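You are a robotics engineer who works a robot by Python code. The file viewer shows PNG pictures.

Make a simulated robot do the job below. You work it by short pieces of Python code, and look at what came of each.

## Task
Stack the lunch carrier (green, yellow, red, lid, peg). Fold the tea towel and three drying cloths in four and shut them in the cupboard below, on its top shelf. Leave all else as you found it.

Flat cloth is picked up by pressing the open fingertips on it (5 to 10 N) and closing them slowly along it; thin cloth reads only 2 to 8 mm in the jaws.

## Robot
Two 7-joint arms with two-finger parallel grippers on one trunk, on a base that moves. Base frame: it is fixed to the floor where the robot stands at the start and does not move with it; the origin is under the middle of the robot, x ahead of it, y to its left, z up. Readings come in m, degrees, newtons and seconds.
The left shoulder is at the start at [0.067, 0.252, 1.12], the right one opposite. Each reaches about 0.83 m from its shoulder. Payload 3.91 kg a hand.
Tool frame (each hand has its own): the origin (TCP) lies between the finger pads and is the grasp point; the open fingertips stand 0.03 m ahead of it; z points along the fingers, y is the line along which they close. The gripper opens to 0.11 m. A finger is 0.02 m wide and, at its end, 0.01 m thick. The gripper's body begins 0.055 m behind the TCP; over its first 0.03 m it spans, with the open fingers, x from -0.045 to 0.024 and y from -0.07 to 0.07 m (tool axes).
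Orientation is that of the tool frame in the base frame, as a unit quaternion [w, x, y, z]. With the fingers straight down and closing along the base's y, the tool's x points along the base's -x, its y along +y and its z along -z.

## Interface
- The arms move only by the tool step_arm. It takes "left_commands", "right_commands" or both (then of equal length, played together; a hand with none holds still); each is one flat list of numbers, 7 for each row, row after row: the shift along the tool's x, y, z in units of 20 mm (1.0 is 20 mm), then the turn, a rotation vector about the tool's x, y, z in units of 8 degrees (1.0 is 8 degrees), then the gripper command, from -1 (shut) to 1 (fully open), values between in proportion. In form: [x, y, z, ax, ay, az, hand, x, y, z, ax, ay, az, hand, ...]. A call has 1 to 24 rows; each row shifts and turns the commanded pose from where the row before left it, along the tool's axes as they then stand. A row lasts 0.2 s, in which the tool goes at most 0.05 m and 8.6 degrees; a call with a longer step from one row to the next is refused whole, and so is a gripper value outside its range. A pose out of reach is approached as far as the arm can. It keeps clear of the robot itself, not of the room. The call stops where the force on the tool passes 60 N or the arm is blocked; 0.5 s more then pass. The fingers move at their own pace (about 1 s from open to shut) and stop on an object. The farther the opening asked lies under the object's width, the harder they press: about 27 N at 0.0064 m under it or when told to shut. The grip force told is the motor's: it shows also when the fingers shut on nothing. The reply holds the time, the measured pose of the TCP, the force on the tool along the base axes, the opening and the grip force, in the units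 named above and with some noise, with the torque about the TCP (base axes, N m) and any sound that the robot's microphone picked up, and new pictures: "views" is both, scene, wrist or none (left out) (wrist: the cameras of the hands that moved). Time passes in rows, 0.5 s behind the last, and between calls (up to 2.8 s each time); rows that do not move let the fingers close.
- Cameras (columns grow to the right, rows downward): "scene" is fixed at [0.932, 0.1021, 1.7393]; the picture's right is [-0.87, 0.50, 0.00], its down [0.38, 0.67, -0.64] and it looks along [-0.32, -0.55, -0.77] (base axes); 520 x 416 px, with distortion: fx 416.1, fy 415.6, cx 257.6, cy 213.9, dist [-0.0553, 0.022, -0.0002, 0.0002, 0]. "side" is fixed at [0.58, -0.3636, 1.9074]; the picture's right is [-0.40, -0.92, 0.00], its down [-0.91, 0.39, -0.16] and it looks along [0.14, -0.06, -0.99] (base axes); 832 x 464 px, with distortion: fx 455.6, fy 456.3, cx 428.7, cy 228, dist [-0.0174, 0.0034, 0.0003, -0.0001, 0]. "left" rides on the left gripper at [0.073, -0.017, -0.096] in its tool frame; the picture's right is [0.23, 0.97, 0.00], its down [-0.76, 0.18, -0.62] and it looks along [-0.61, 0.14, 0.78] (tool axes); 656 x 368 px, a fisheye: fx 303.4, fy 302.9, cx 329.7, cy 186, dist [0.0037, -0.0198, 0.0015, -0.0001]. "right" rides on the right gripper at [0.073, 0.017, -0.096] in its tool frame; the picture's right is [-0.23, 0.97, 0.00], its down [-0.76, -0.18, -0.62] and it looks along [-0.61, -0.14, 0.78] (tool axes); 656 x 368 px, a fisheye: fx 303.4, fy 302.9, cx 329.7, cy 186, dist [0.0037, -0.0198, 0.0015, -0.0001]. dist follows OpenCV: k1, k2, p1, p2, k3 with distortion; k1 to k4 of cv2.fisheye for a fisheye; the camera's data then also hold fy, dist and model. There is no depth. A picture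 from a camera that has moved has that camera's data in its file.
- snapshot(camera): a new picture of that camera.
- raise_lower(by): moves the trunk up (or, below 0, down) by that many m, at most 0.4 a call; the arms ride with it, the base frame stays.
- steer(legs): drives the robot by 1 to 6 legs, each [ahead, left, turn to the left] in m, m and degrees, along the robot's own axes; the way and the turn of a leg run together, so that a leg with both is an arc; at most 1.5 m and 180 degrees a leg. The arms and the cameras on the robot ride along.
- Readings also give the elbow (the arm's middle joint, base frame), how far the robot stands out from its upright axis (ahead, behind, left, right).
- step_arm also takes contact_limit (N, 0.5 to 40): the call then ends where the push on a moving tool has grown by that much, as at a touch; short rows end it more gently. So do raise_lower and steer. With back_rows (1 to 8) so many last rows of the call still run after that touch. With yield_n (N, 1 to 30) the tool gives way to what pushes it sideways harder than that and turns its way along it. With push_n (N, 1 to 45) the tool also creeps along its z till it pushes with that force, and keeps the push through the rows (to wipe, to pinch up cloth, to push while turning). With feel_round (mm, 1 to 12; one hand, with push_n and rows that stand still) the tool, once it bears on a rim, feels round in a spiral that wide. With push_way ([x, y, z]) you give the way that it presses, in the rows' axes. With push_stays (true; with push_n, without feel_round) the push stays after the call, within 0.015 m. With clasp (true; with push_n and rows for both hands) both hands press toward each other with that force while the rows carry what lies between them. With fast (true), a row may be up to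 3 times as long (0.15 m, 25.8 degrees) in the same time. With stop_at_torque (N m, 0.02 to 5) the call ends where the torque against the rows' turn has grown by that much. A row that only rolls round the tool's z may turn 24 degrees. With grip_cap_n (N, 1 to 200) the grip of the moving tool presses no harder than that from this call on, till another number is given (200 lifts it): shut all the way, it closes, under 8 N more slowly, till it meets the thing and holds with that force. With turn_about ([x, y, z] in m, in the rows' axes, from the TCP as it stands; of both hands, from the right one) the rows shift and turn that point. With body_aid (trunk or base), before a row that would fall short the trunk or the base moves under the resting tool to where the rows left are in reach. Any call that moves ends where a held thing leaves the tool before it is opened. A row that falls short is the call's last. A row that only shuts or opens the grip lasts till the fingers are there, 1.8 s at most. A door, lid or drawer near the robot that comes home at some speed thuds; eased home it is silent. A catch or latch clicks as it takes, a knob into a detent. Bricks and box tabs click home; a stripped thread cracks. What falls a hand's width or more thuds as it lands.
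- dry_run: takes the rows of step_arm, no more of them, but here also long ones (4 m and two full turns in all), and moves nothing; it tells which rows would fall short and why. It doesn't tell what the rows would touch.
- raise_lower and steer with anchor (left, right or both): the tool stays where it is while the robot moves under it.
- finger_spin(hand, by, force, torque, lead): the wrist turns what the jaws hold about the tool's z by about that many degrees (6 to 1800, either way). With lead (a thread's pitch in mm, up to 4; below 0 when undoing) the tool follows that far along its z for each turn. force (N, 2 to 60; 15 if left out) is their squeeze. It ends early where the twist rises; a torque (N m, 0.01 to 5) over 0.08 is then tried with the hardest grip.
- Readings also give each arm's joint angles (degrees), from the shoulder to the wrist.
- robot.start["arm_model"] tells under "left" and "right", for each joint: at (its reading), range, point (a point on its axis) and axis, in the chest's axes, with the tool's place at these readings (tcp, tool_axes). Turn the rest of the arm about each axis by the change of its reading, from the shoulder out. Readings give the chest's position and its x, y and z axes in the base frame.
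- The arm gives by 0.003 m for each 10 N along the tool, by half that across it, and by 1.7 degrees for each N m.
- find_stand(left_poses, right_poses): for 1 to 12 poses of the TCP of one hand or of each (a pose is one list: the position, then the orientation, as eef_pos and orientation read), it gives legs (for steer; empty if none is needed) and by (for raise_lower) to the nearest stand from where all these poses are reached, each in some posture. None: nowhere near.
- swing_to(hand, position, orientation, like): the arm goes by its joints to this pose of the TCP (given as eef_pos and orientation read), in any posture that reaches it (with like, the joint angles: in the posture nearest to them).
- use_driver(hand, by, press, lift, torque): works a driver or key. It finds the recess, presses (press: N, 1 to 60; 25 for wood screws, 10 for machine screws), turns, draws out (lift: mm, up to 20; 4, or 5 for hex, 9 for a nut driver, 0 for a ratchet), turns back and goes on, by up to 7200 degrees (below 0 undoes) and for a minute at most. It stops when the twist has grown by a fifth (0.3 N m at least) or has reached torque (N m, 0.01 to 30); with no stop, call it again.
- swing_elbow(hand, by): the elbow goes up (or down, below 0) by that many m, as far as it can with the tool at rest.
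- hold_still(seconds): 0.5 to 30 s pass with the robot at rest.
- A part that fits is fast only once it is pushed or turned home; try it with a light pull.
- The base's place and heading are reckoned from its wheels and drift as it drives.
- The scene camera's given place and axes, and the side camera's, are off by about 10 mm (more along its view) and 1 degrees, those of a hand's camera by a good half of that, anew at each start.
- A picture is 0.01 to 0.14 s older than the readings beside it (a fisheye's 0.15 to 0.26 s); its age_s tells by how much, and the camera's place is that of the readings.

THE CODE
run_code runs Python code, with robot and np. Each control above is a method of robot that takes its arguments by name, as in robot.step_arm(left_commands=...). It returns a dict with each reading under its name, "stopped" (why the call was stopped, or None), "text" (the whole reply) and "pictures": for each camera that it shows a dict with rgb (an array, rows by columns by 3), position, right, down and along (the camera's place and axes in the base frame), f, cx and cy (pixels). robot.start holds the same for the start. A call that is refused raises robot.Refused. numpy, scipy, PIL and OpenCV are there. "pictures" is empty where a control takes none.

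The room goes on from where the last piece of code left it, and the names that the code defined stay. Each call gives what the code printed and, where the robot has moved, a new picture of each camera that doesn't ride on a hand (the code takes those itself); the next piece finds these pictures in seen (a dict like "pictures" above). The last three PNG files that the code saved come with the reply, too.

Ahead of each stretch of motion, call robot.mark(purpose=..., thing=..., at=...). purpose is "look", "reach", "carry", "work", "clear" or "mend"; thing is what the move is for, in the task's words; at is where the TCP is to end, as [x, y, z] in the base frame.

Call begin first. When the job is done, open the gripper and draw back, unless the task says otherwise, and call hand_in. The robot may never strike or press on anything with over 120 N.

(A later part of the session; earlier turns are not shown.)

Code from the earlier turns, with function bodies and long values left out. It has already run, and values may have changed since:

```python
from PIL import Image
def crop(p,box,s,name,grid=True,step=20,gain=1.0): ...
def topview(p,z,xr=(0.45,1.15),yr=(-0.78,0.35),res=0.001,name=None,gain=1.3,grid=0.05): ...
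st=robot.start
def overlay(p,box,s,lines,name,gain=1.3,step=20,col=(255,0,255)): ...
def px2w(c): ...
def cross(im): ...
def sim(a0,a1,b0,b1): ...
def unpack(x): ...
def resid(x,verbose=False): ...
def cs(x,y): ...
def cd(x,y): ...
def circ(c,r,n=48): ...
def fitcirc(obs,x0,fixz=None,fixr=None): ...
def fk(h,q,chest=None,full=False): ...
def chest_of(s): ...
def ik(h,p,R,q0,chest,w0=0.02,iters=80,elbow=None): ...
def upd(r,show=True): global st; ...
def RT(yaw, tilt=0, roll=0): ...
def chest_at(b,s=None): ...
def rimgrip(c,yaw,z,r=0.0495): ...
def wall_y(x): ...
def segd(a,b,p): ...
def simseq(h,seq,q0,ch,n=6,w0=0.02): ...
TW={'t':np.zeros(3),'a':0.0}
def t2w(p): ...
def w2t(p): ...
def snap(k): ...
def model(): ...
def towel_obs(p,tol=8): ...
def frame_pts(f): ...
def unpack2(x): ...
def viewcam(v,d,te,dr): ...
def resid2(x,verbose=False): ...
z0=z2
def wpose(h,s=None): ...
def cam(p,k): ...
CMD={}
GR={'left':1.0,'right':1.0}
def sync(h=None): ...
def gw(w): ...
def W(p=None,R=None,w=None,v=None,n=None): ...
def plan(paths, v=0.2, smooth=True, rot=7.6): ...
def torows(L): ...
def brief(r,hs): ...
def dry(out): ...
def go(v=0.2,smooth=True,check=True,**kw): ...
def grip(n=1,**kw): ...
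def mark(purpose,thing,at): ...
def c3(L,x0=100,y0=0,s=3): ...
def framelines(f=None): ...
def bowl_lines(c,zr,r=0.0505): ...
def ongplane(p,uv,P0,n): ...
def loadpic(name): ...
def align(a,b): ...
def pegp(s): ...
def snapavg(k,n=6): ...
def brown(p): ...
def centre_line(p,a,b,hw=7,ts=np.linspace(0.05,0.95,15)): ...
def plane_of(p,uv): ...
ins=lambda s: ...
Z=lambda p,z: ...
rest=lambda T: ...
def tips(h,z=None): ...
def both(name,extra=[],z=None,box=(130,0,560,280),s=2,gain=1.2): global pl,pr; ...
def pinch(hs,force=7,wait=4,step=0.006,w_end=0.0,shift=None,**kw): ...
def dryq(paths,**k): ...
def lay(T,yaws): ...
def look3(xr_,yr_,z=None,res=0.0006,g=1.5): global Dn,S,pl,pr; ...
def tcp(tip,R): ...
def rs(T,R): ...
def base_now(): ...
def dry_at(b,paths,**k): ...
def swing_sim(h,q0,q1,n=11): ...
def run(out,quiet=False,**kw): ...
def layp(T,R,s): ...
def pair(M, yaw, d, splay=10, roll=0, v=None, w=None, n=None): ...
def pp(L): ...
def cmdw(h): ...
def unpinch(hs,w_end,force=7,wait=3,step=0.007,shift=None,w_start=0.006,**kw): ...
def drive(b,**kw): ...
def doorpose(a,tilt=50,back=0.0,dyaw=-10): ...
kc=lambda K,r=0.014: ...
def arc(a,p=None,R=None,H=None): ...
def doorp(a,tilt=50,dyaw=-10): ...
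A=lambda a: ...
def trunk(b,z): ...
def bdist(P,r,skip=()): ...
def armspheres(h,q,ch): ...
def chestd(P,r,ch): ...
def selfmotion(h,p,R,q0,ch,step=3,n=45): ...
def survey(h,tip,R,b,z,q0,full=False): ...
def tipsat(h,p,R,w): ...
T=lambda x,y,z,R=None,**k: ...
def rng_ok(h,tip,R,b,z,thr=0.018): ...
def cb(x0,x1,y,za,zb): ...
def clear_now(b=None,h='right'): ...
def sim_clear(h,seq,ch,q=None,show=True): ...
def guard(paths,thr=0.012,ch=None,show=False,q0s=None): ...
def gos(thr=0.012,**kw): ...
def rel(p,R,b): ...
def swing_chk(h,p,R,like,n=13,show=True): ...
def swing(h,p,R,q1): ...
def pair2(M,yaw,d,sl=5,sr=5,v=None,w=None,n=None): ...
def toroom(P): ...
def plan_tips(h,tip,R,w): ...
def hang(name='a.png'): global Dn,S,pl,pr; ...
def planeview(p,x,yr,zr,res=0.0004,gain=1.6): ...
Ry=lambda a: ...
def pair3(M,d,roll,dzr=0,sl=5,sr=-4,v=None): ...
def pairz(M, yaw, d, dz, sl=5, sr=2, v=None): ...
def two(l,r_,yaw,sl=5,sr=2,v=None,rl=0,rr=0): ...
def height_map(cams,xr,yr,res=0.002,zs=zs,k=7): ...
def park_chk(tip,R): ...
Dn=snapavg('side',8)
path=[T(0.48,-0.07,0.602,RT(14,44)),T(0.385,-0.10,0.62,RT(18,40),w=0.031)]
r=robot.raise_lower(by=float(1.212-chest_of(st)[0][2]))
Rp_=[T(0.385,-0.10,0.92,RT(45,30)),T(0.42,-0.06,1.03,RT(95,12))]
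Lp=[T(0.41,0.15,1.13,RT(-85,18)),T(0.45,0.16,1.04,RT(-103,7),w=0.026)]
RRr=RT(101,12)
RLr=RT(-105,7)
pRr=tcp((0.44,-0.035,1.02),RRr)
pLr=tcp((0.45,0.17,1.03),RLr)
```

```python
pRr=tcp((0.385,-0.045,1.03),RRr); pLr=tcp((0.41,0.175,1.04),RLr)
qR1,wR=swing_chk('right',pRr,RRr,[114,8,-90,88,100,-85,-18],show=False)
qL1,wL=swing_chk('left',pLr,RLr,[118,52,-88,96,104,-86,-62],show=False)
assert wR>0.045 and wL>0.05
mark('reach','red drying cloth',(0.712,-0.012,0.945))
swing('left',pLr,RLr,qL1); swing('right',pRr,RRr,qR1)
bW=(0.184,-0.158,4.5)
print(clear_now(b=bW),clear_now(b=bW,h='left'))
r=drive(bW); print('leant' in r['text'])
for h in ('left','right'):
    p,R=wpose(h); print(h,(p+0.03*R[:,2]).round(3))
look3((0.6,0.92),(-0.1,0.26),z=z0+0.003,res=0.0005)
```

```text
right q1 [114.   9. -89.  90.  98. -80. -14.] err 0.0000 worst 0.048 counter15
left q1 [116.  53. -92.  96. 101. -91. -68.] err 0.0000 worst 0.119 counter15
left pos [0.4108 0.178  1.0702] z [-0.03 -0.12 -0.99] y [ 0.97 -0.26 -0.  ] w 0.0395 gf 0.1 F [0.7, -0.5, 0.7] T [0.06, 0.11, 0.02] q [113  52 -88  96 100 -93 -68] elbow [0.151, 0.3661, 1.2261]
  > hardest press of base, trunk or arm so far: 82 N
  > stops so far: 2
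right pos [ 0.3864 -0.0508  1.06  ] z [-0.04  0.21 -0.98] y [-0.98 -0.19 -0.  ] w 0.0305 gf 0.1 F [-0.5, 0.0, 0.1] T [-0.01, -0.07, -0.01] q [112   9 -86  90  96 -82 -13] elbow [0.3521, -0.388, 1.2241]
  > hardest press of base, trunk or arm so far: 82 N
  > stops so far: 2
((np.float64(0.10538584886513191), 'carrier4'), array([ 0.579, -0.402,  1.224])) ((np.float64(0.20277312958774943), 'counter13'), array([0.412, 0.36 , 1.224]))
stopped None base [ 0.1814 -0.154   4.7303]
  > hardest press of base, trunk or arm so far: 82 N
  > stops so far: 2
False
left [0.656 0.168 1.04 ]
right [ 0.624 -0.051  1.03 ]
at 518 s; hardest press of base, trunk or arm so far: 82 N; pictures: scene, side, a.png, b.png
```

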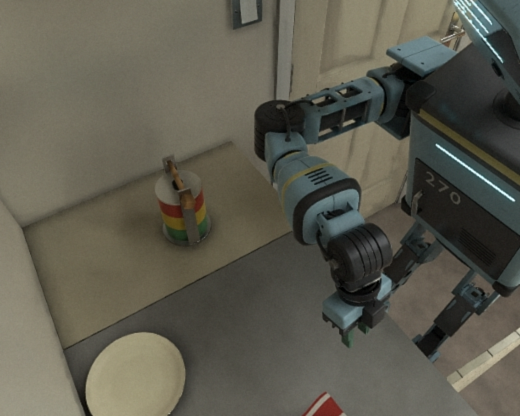

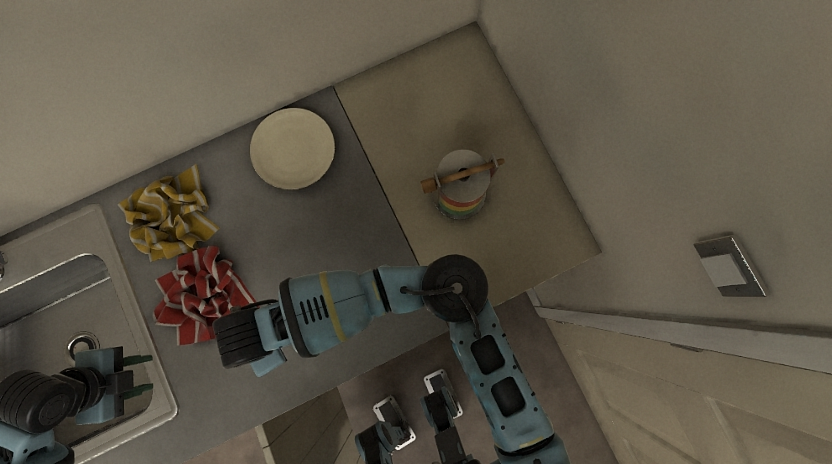

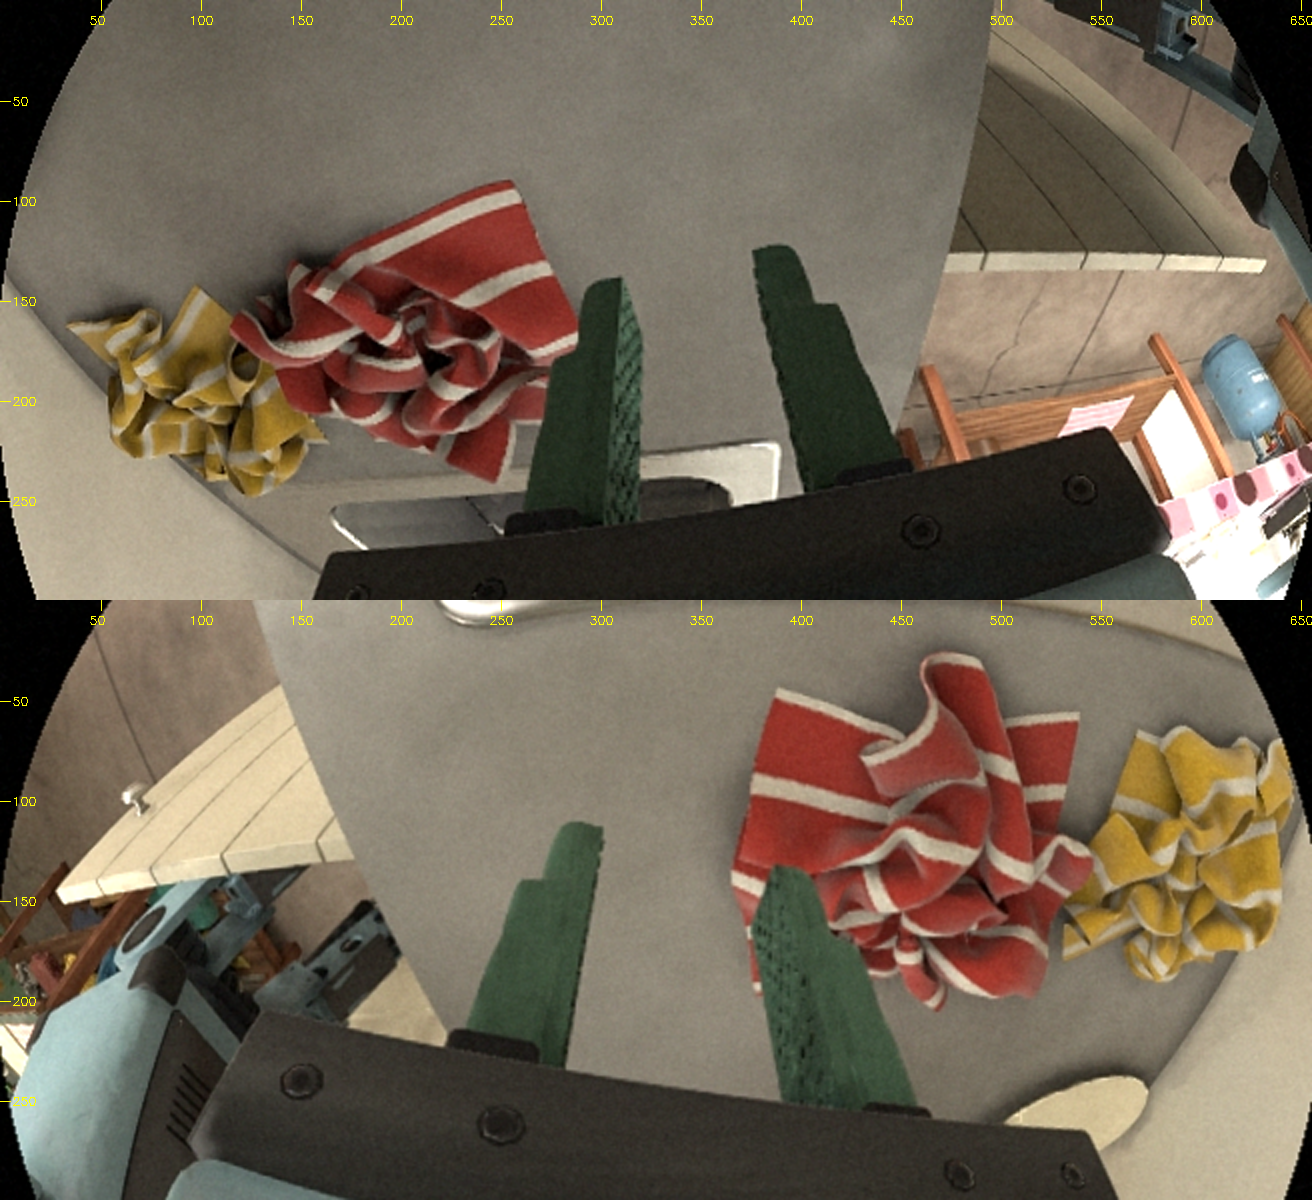

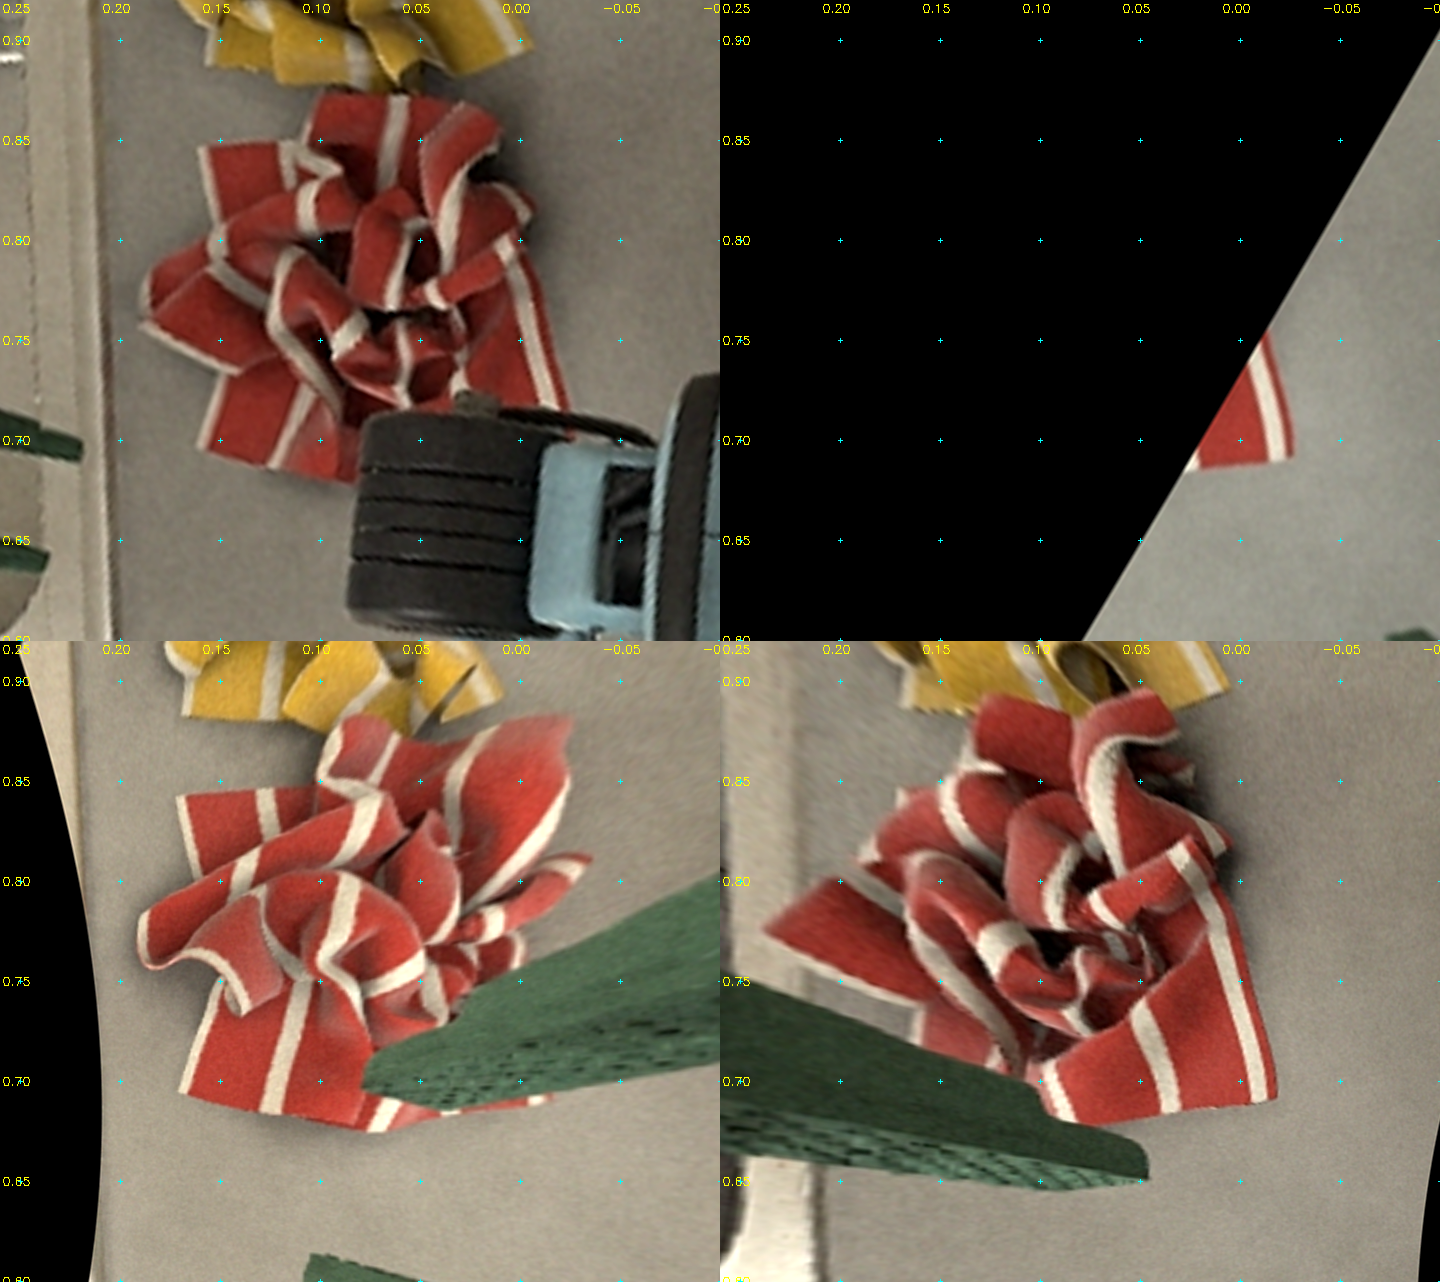

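```python
TW['t']=TW['t']+np.array([0.002,-0.0098,0]); sync()
def corner_grip(C,ang,w,side,inside=0.006,along=0.013):
    # C: corner; ang: direction from the hem into the cloth; side: +1 if the cloth lies to the left of that direction
    e=np.array([np.cos(np.radians(ang)),np.sin(np.radians(ang)),0]); h=side*np.array([-e[1],e[0],0])
    return np.array([C[0],C[1],0.])+(inside+w/2)*e+along*h
RLr=RT(-107,7); RRr=RT(99,10)
cL=corner_grip((0.696,0.161),-17,0.026,-1); cR=corner_grip((0.692,-0.0275),9,0.031,1); print(cL,cR)
r=gos(left=[T(cL[0]-0.006,cL[1]+0.002,0.96,RLr,w=0.026)],right=[T(cR[0]-0.004,cR[1]-0.002,0.96,RRr,w=0.031)],v=0.14)
pl=snapavg('left',2); pr=snapavg('right',2)
a=overlay(pl,(250,0,480,200),4,plan_tips('left',cL+[0,0,0.911],RLr,0.026),None,gain=1.1,col=(0,255,255)); b=overlay(pr,(220,0,450,200),4,plan_tips('right',cR+[0,0,0.911],RRr,0.031),None,gain=1.3,col=(0,255,255))
Image.fromarray(np.hstack([a,b])).save('a.png')
```

```text
[0.7104 0.143  0.    ] [ 0.7112 -0.0113  0.    ]
clearance 0.110 right0carrier4
left pos [0.7051 0.1491 0.9902] z [-0.04 -0.12 -0.99] y [ 0.96 -0.29  0.  ] w 0.0255 gf 0.0 F [0.4, -0.5, 0.0] T [0.04, 0.05, 0.0] q [105  45 -89  85  94 -86 -72] elbow [0.4379, 0.3409, 1.188]
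right pos [ 0.7068 -0.0181  0.9896] z [-0.03  0.18 -0.98] y [-0.99 -0.16 -0.  ] w 0.0305 gf 0.0 F [-0.5, -0.1, 0.2] T [0.0, -0.07, -0.01] q [105  -6 -89  57  92 -80 -32] elbow [0.564, -0.3062, 1.1851]
  > left joints allow a turn about the tool's z of: [100.0, -240.0]
  > right joints allow a turn about the tool's z of: [200.0, -140.0]
  > hardest press of base, trunk or arm so far: 82 N
  > stops so far: 2
at 520 s; hardest press of base, trunk or arm so far: 82 N; pictures: scene, side, a.png
```

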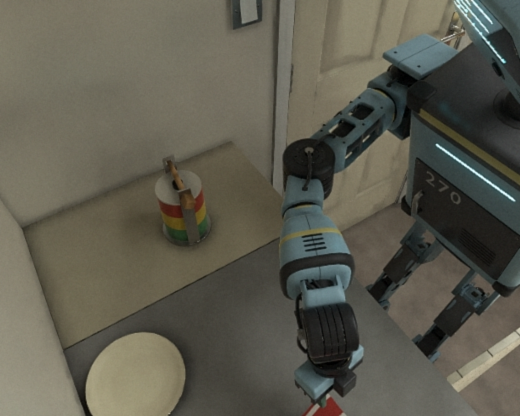

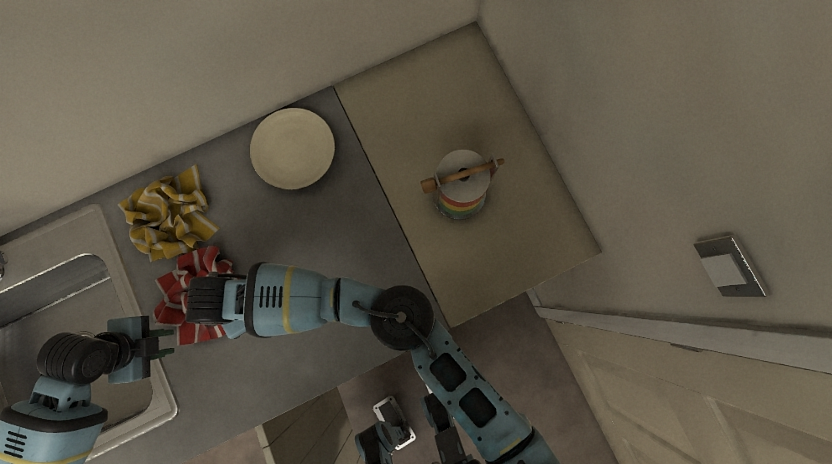

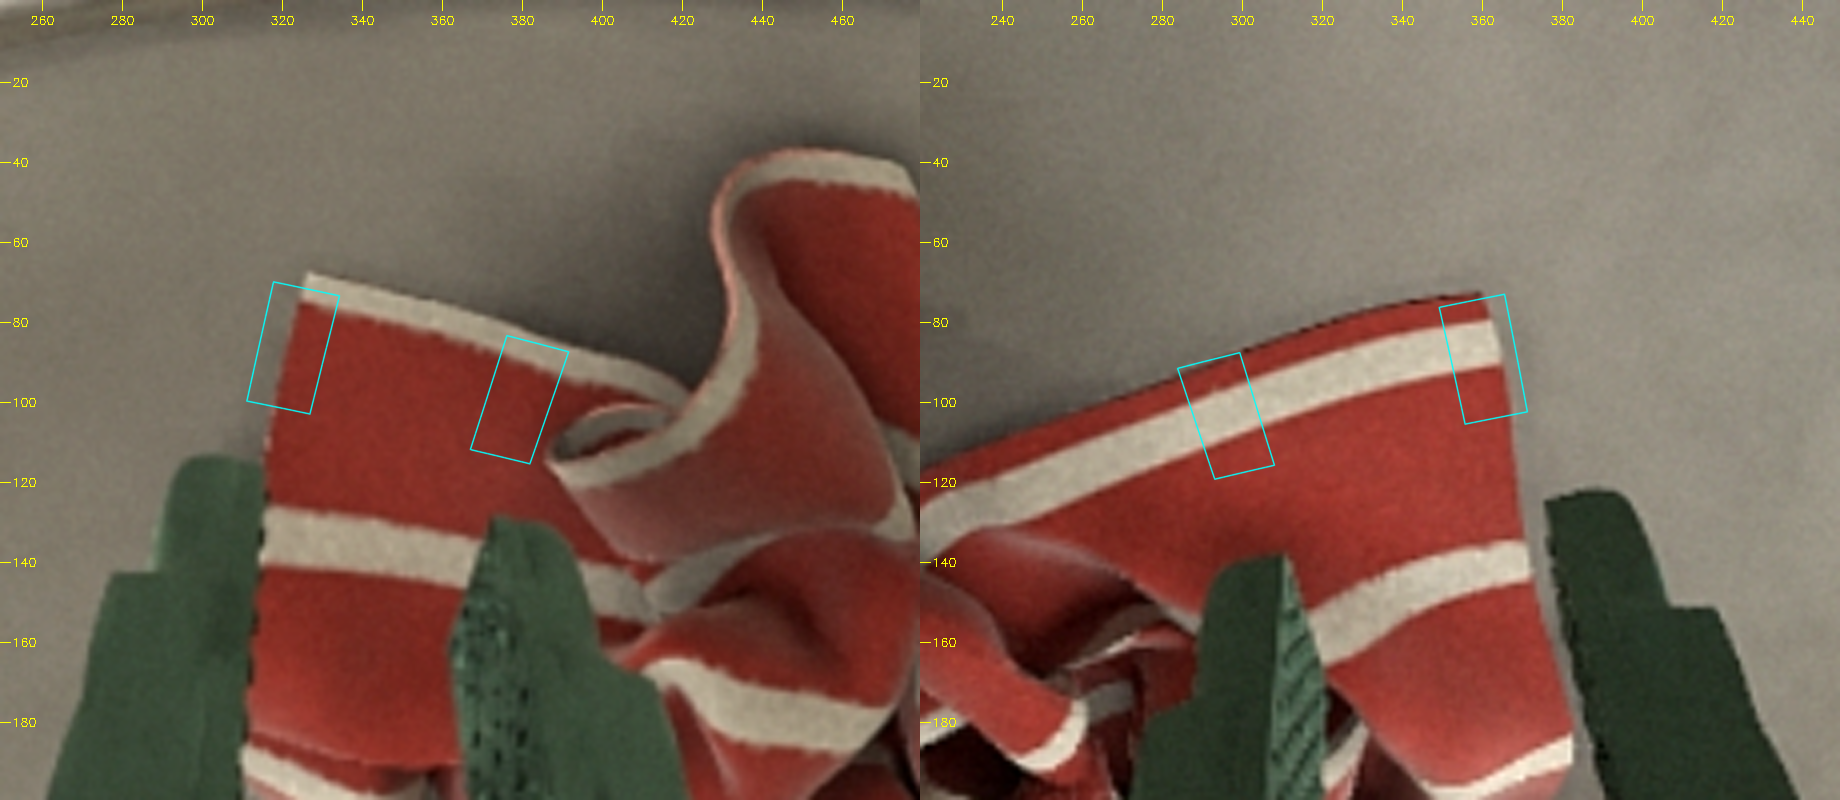

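```python
cL=cL+[0.001,-0.001,0]; cR=cR+[-0.0005,0.0025,0]
r=gos(left=[T(cL[0]-0.003,cL[1]+0.001,0.93,RLr),T(cL[0],cL[1],0.917,RLr,v=0.04)],right=[T(cR[0],cR[1],0.932,RRr),T(cR[0],cR[1],0.919,RRr,v=0.04)],v=0.08,thr=0.0)
r=pinch(['left','right'],7,step=0.0062)
mark('work','red drying cloth',(0.56,-0.03,1.245))
L=[two((0.695,0.142,0.955),(0.695,-0.018,0.955),-90,7,9,v=0.08),two((0.665,0.12,1.03),(0.665,-0.065,1.03),-90,6,7,v=0.12)]
r=gos(**pp(L),thr=0.0)
look3((0.55,0.92),(-0.15,0.26),res=0.0006)
```

```text
clearance 0.081 left1counter14
left pos [0.7123 0.1451 0.9469] z [-0.04 -0.12 -0.99] y [ 0.96 -0.29 -0.  ] w 0.0255 gf 0.1 F [-0.2, -0.2, 0.4] T [0.02, -0.03, 0.02] q [101  43 -91  81  93 -81 -74] elbow [0.4451, 0.331, 1.1729]
right pos [ 0.7106 -0.014   0.9489] z [-0.03  0.18 -0.98] y [-0.99 -0.16 -0.  ] w 0.0305 gf 0.2 F [-0.7, 0.0, -0.3] T [-0.01, -0.1, 0.0] q [102  -8 -92  52  91 -77 -35] elbow [0.558, -0.2951, 1.166]
  > left joints allow a turn about the tool's z of: [90.0, -240.0]
  > right joints allow a turn about the tool's z of: [200.0, -130.0]
  > hardest press of base, trunk or arm so far: 82 N
  > stops so far: 2
left pos [0.712  0.1441 0.9408] z [-0.03 -0.12 -0.99] y [ 0.96 -0.29  0.  ] w 0.0 gf 19.1 F [-1.1, 0.6, 8.0] T [0.12, 0.03, 0.03] q [101  43 -91  81  92 -80 -74] elbow [0.446, 0.33, 1.169]
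right pos [ 0.7093 -0.0122  0.9445] z [-0.02  0.17 -0.99] y [-0.99 -0.16 -0.01] w 0.0015 gf 26.9 F [-0.1, -0.3, 5.0] T [-0.01, -0.1, -0.01] q [101  -8 -92  52  90 -76 -34] elbow [0.557, -0.2921, 1.1631]
  > left_mean force: [-0.29, -0.15, 5.85]
  > right_mean force: [-0.42, -0.2, 5.97]
  > left joints allow a turn about the tool's z of: [90.0, -240.0]
  > right joints allow a turn about the tool's z of: [200.0, -130.0]
  > hardest press of base, trunk or arm so far: 82 N
  > stops so far: 2
clearance 0.096 left0counter14
left pos [0.6652 0.1237 1.0593] z [-0.   -0.11 -0.99] y [ 1.    0.01 -0.  ] w 0.0 gf 18.7 F [0.1, -0.5, -0.3] T [0.05, 0.01, 0.0] q [111  49 -87  98  97 -91 -44] elbow [0.4221, 0.3552, 1.2191]
right pos [ 0.6666 -0.0698  1.0601] z [-0.01  0.12 -0.99] y [-1.   -0.    0.01] w 0.0014 gf 26.3 F [-0.2, 0.0, -0.1] T [0.0, -0.05, 0.0] q [112   5 -87  79  95 -87 -12] elbow [0.575, -0.3691, 1.2289]
  > left joints allow a turn about the tool's z of: [120.0, -220.0]
  > right joints allow a turn about the tool's z of: [180.0, -160.0]
  > hardest press of base, trunk or arm so far: 82 N
  > stops so far: 2
at 528 s; hardest press of base, trunk or arm so far: 82 N; pictures: scene, side, a.png, b.png
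```

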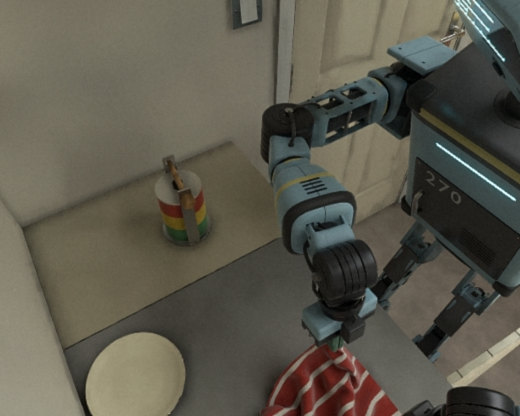

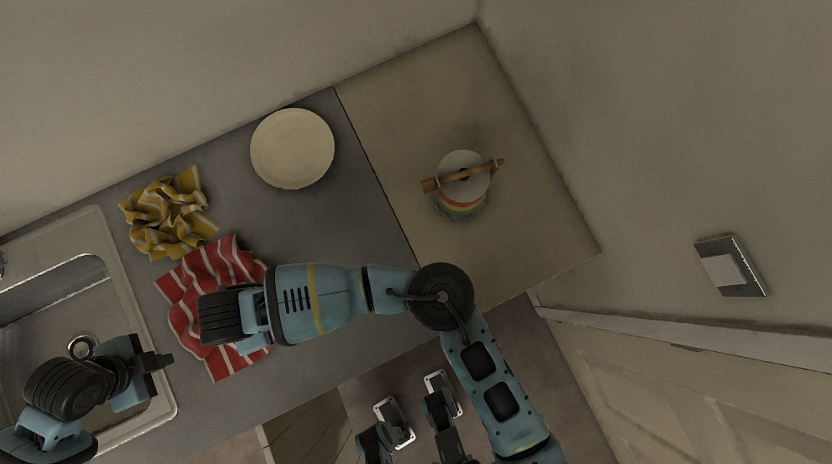

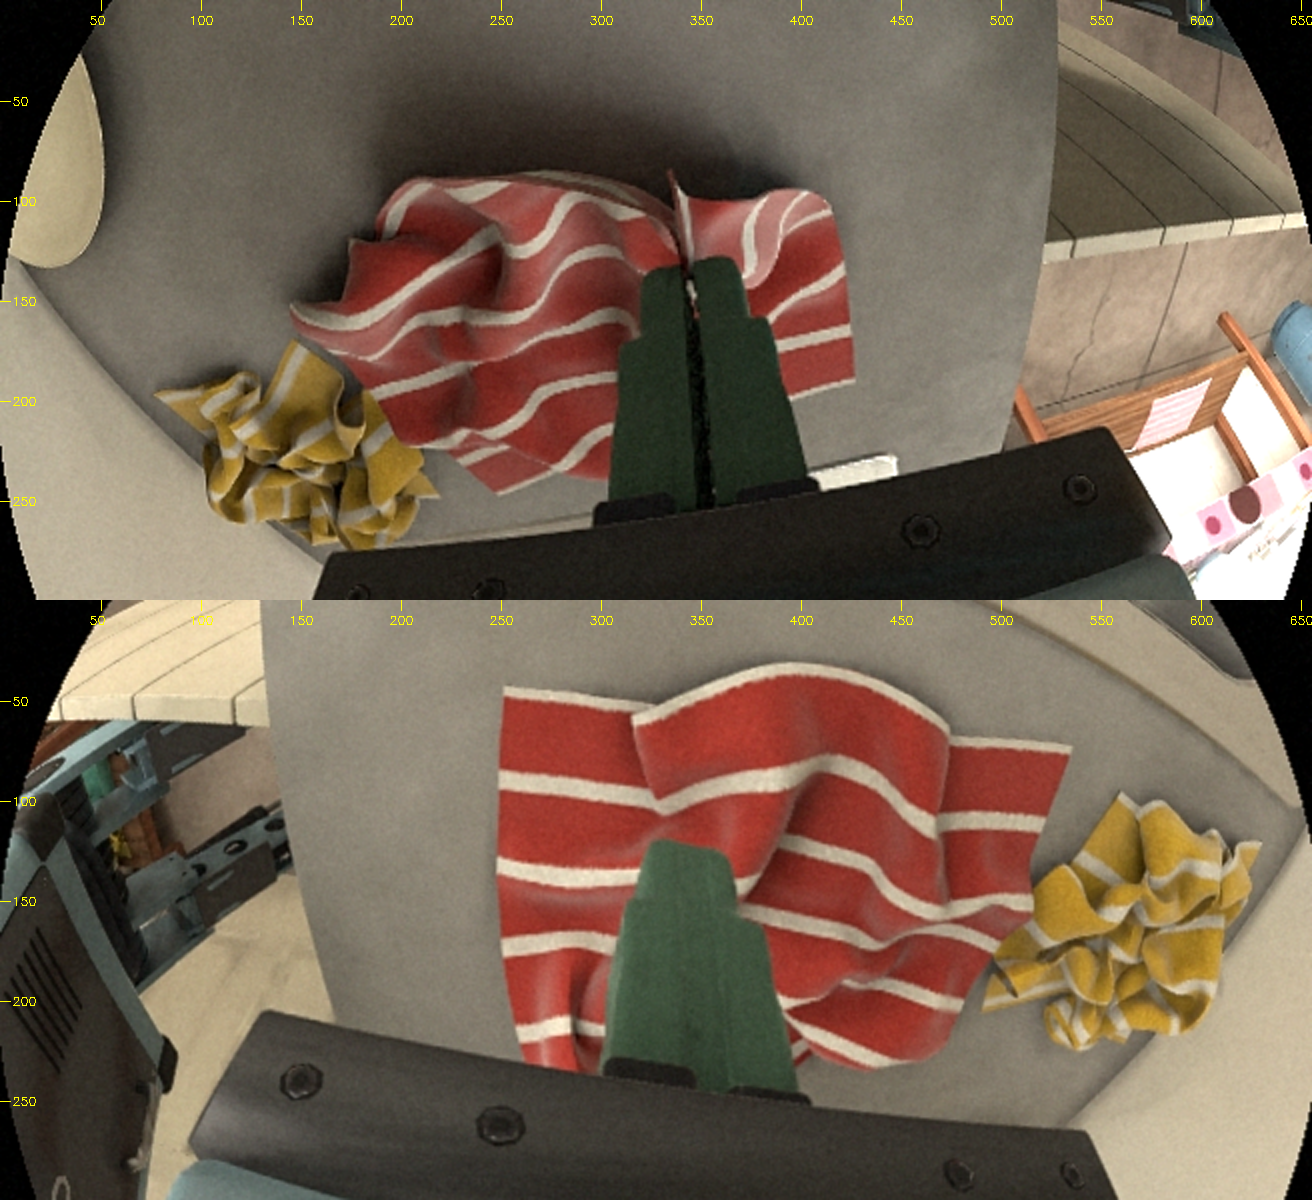

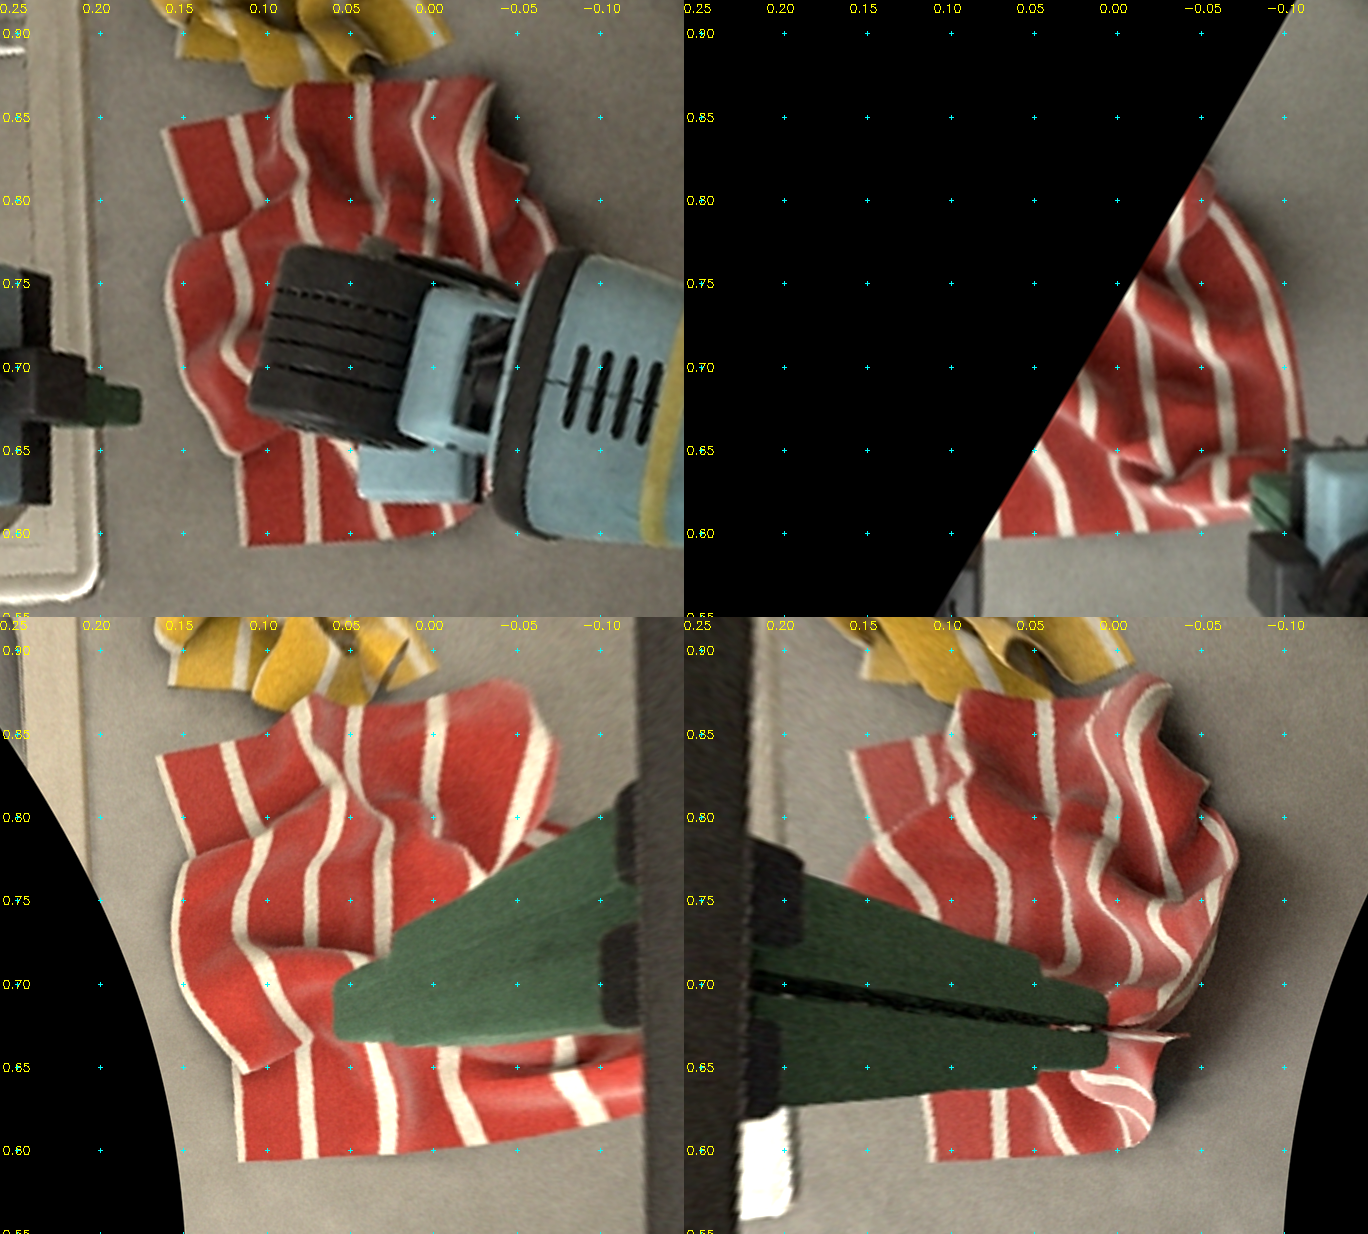

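```python
RLr=RT(-89,6); wl=0.037
cL=corner_grip((0.5925,0.1145),1,wl,-1,inside=0.009,along=0.014); print(cL)
mark('mend','red drying cloth',tcp((cL[0],cL[1],0.914),RLr))
r=gos(left=[T(cL[0]-0.003,cL[1]+0.002,0.958,RLr,w=wl)],v=0.1)
pl=snapavg('left',2); pr=snapavg('right',3)
a=overlay(pl,(250,0,480,200),4,plan_tips('left',cL+[0,0,0.911],RLr,wl),None,gain=1.1,col=(0,255,255)); b=crop(pr,(300,60,400,160),8,None,gain=1.3)
Image.fromarray(np.hstack([a,b])).save('a.png')
```

```text
[0.6202 0.101  0.    ]
clearance 0.122 left0counter13
left pos [0.6176 0.1067 0.9873] z [ 0.   -0.1  -0.99] y [ 1.    0.02 -0.  ] w 0.037 gf 0.1 F [0.2, -0.5, 0.2] T [0.06, 0.04, 0.02] q [105  53 -91 111  90 -82 -36] elbow [0.4039, 0.371, 1.19]
  > left joints allow a turn about the tool's z of: [130.0, -200.0]
  > hardest press of base, trunk or arm so far: 82 N
  > stops so far: 2
at 530 s; hardest press of base, trunk or arm so far: 82 N; pictures: scene, side, a.png
```

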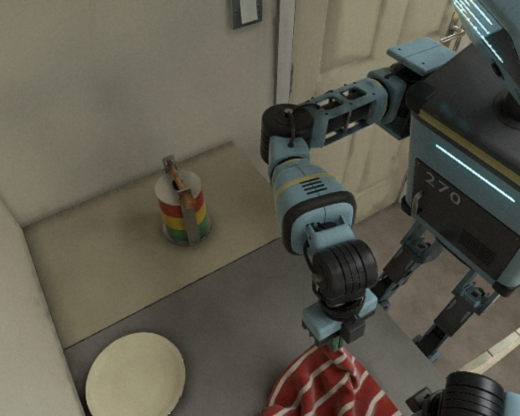

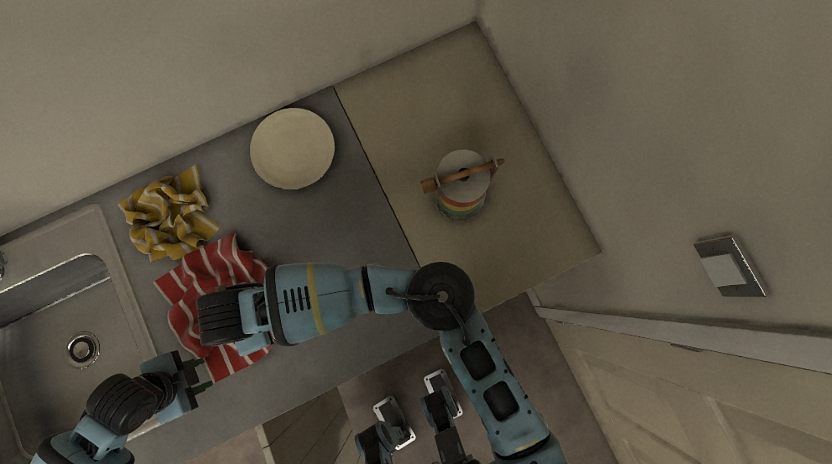

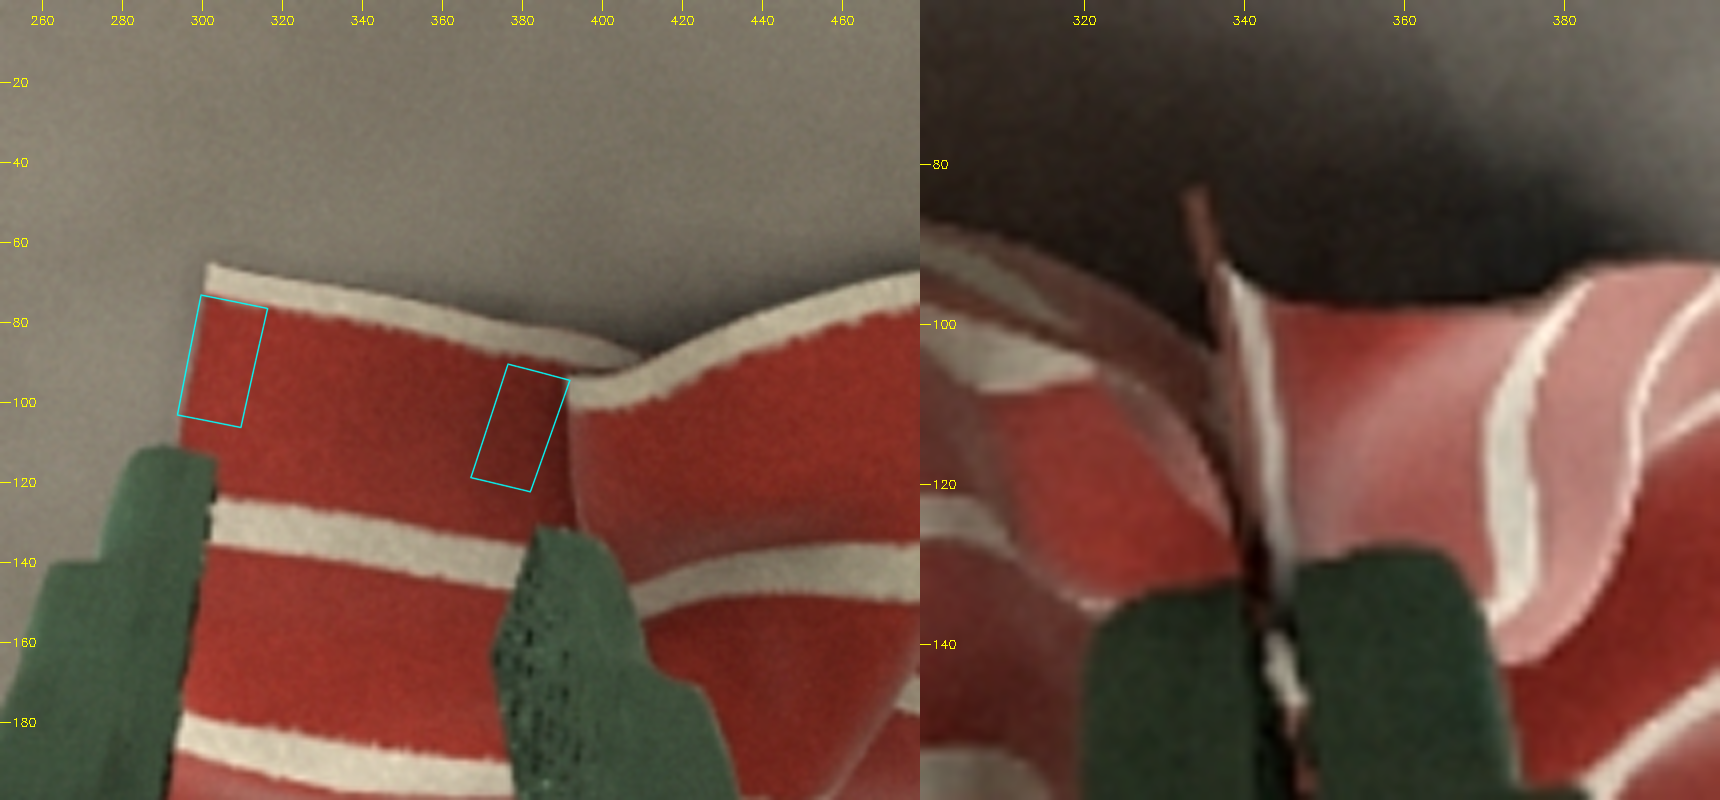

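```python
cL=cL+[0.001,0.0005,0]
r=gos(left=[T(cL[0]-0.003,cL[1],0.93,RLr),T(cL[0],cL[1],0.9145,RLr,v=0.04)],v=0.08,thr=0.0)
F0,T0=np.array(st['left_ft_force']),np.array(st['left_torque'])
r=run(plan({'left':[W(n=5)]},smooth=False),push_n=8)
F1,T1=np.array(st['left_ft_force']),np.array(st['left_torque'])
dF,dT=F1-F0,T1-T0; rz=-0.03
print(dF,dT,'contact offset from the middle, x y:',((rz*dF[0]-dT[1])/dF[2]).round(4),((dT[0]+rz*dF[1])/dF[2]).round(4))
```

```text
clearance 0.079 left1counter14
left pos [0.6218 0.1053 0.9441] z [ 0.   -0.1  -0.99] y [ 1.    0.02 -0.  ] w 0.037 gf 0.0 F [0.2, -0.8, 0.1] T [0.09, 0.01, 0.01] q [101  52 -92 108  86 -78 -37] elbow [0.408, 0.3662, 1.171]
  > left joints allow a turn about the tool's z of: [130.0, -210.0]
  > hardest press of base, trunk or arm so far: 82 N
  > stops so far: 2
left pos [0.6214 0.1048 0.9419] z [ 0.01 -0.1  -0.99] y [1.   0.02 0.01] w 0.037 gf 0.2 F [0.8, -0.2, 6.7] T [0.05, -0.11, 0.01] q [100  52 -92 109  85 -78 -37] elbow [0.4079, 0.366, 1.169]
  > left_mean force: [-0.16, 0.46, 6.83]
  > right_mean force: [-0.31, -0.31, -0.39]
  > left joints allow a turn about the tool's z of: [130.0, -210.0]
  > hardest press of base, trunk or arm so far: 82 N
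  > stops so far: 2
[0.6 0.6 6.6] [-0.04 -0.12  0.  ] contact offset from the middle, x y: 0.0155 -0.0088
at 532 s; hardest press of base, trunk or arm so far: 82 N; pictures: scene, side
```

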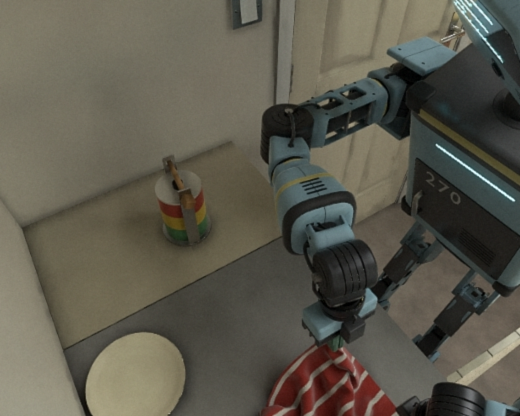

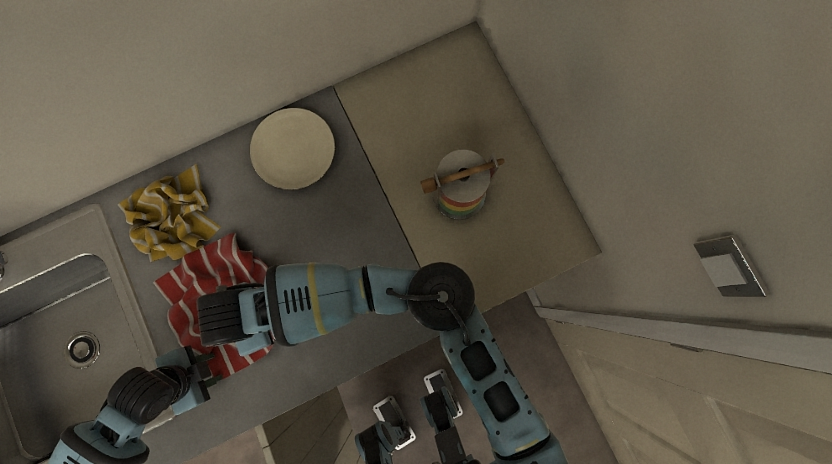

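```python
def level(h,deg):
    # roll about the base y axis through the fingertips, as a plain row
    p,R=CMD[h]; tip=p+0.03*R[:,2]; R2=Ry(deg)@R; return (tip-0.03*R2[:,2],R2,GR[h])
def pinch2(hs,force=8,wait=2,step=0.006,roll={},**kw):
    out={}; w0={h:(GR[h]+1)*0.055 for h in hs}; n=int(np.ceil(max(w0.values())/step))
    for h in hs:
        p,R,g=level(h,roll.get(h,0)); L=[(*CMD[h],GR[h])]+[(p,R,g)]*wait
        for k in range(1,n+1): L.append((p,R,gw(w0[h]*(1-k/n)) if k<n else -1.0))
        L.append(L[-1]); out[h]=L
    return run(out,push_n=force,**kw)
r=pinch2(['left'],8,wait=2,step=0.0062,roll={'left':0.6})
r=gos(left=[T(0.628,0.10,0.96,RLr,v=0.07)],thr=0.0)
pl=snapavg('left',2)
Image.fromarray(crop(pl,(250,0,480,200),4,None,gain=1.1)).save('a.png')
```

```text
left pos [0.6213 0.1044 0.9419] z [ 0.02 -0.1  -0.99] y [1.   0.02 0.02] w 0.0024 gf 26.8 F [0.4, -0.9, 8.5] T [0.09, -0.03, 0.02] q [100  52 -92 109  84 -78 -36] elbow [0.406, 0.367, 1.1689]
  > left_mean force: [0.45, -0.32, 8.12]
  > right_mean force: [-0.37, -0.23, -0.23]
  > left joints allow a turn about the tool's z of: [130.0, -210.0]
  > hardest press of base, trunk or arm so far: 82 N
  > stops so far: 2
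clearance 0.099 left0counter14
left pos [0.6277 0.1038 0.9908] z [-0.01 -0.11 -0.99] y [ 1.    0.02 -0.01] w 0.0024 gf 27.0 F [0.6, -0.4, -0.4] T [0.04, 0.08, 0.01] q [104  51 -89 108  91 -84 -37] elbow [0.4119, 0.3651, 1.1862]
  > left joints allow a turn about the tool's z of: [130.0, -210.0]
  > hardest press of base, trunk or arm so far: 82 N
  > stops so far: 2
at 537 s; hardest press of base, trunk or arm so far: 82 N; pictures: scene, side, a.png
```

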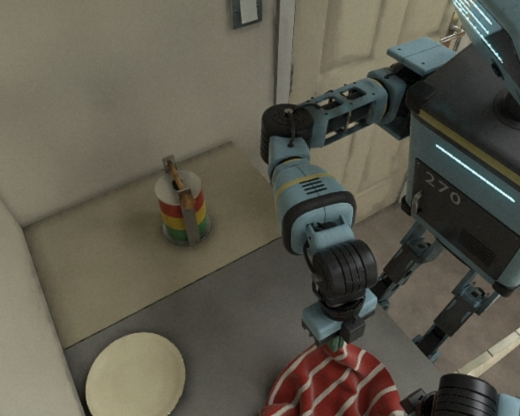

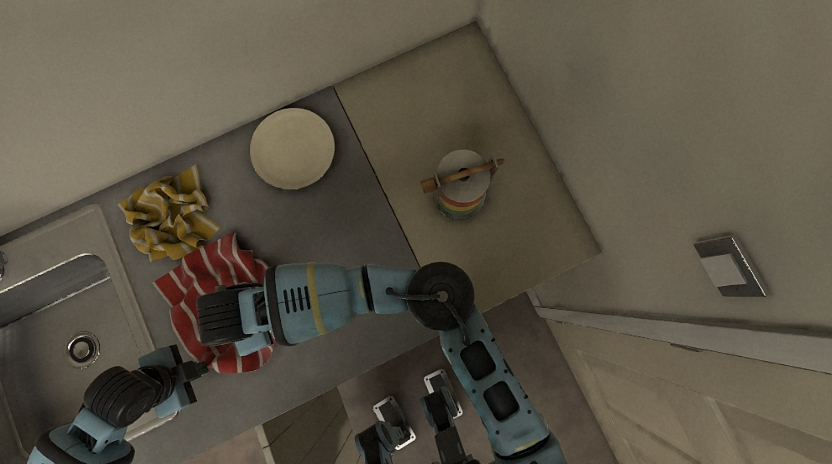

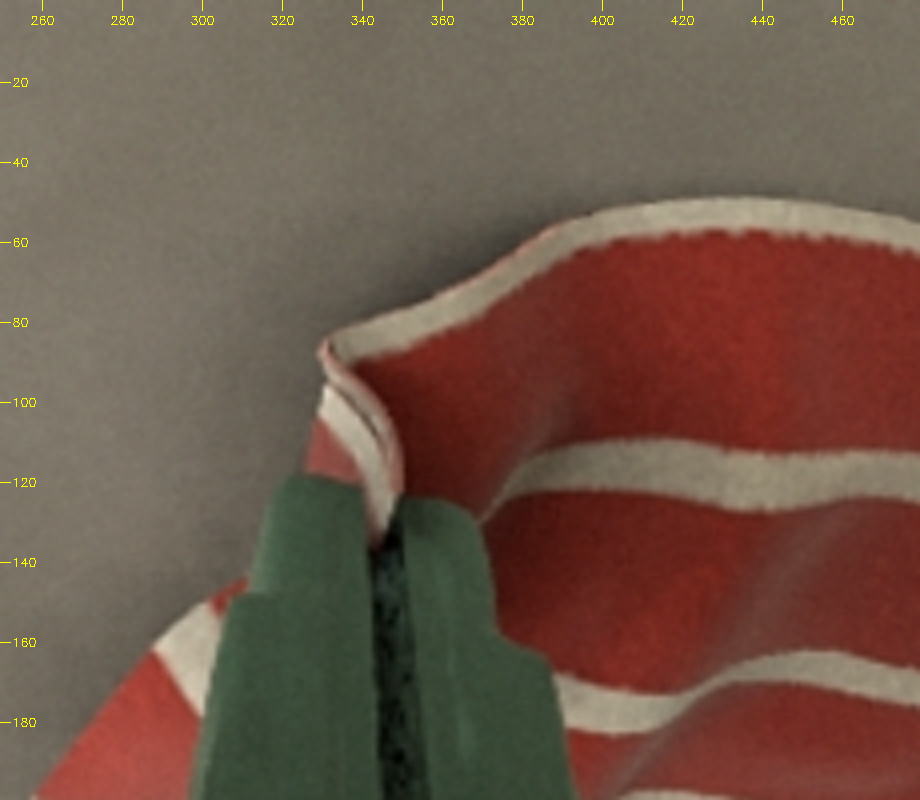

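```python
L=[two((0.625,0.075,1.08),(0.635,-0.13,1.09),-90,6,6,v=0.14),pair2((0.575,-0.10,1.19),-89,0.228,5,4,v=0.15),pair2((0.535,-0.155,1.225),-88,0.234,5,3,v=0.09)]
guard(pp(L),0.012,show=True)
mark('work','red drying cloth',L[-1][0]['p'])
r=gos(**pp(L))
```

```text
left 0 [0.625 0.078 1.11 ] min 0.153 counter13 [116  44 -82 106 101 -95 -32] elbow [0.44 0.34 1.24] err 0.000
   left 1 [0.573 0.017 1.22 ] min 0.247 door0 [ 127   36  -77  107  114 -103  -17] elbow [0.46 0.3  1.3 ] err 0.000
   left 2 [ 0.531 -0.035  1.255] min 0.247 door0 [ 133   29  -74  108  120 -103   -6] elbow [0.47 0.26 1.34] err 0.000
   right 0 [ 0.635 -0.133  1.12 ] min 0.119 carrier4 [118  19 -83  96 100 -93  -7] elbow [ 0.57 -0.45  1.26] err 0.000
   right 1 [ 0.577 -0.216  1.22 ] min 0.143 carrier4 [ 127   31  -75  108  114 -103   -3] elbow [ 0.54 -0.52  1.31] err 0.000
   right 2 [ 0.539 -0.273  1.255] min 0.106 frame4 [ 131   39  -71  114  122 -108   -3] elbow [ 0.51 -0.56  1.32] err 0.000
clearance 0.106 right2frame4
left pos [ 0.5329 -0.0345  1.2572] z [-0.01 -0.08 -1.  ] y [ 1.    0.03 -0.01] w 0.0024 gf 27.0 F [-0.3, -0.4, -0.3] T [-0.01, -0.05, 0.02] q [ 134   32  -74  109  122 -103   -7] elbow [0.4572, 0.2782, 1.3339]
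right pos [ 0.5432 -0.2749  1.2558] z [-0.02  0.05 -1.  ] y [-1.   -0.03  0.01] w 0.0014 gf 27.2 F [-0.1, -0.1, 0.1] T [0.07, -0.04, 0.0] q [ 138   38  -79  112  125 -103   -5] elbow [0.501, -0.5559, 1.345]
  > left joints allow a turn about the tool's z of: [170.0, -200.0]
  > right joints allow a turn about the tool's z of: [190.0, -170.0]
  > hardest press of base, trunk or arm so far: 82 N
  > stops so far: 2
at 541 s; hardest press of base, trunk or arm so far: 82 N; pictures: scene, side
```

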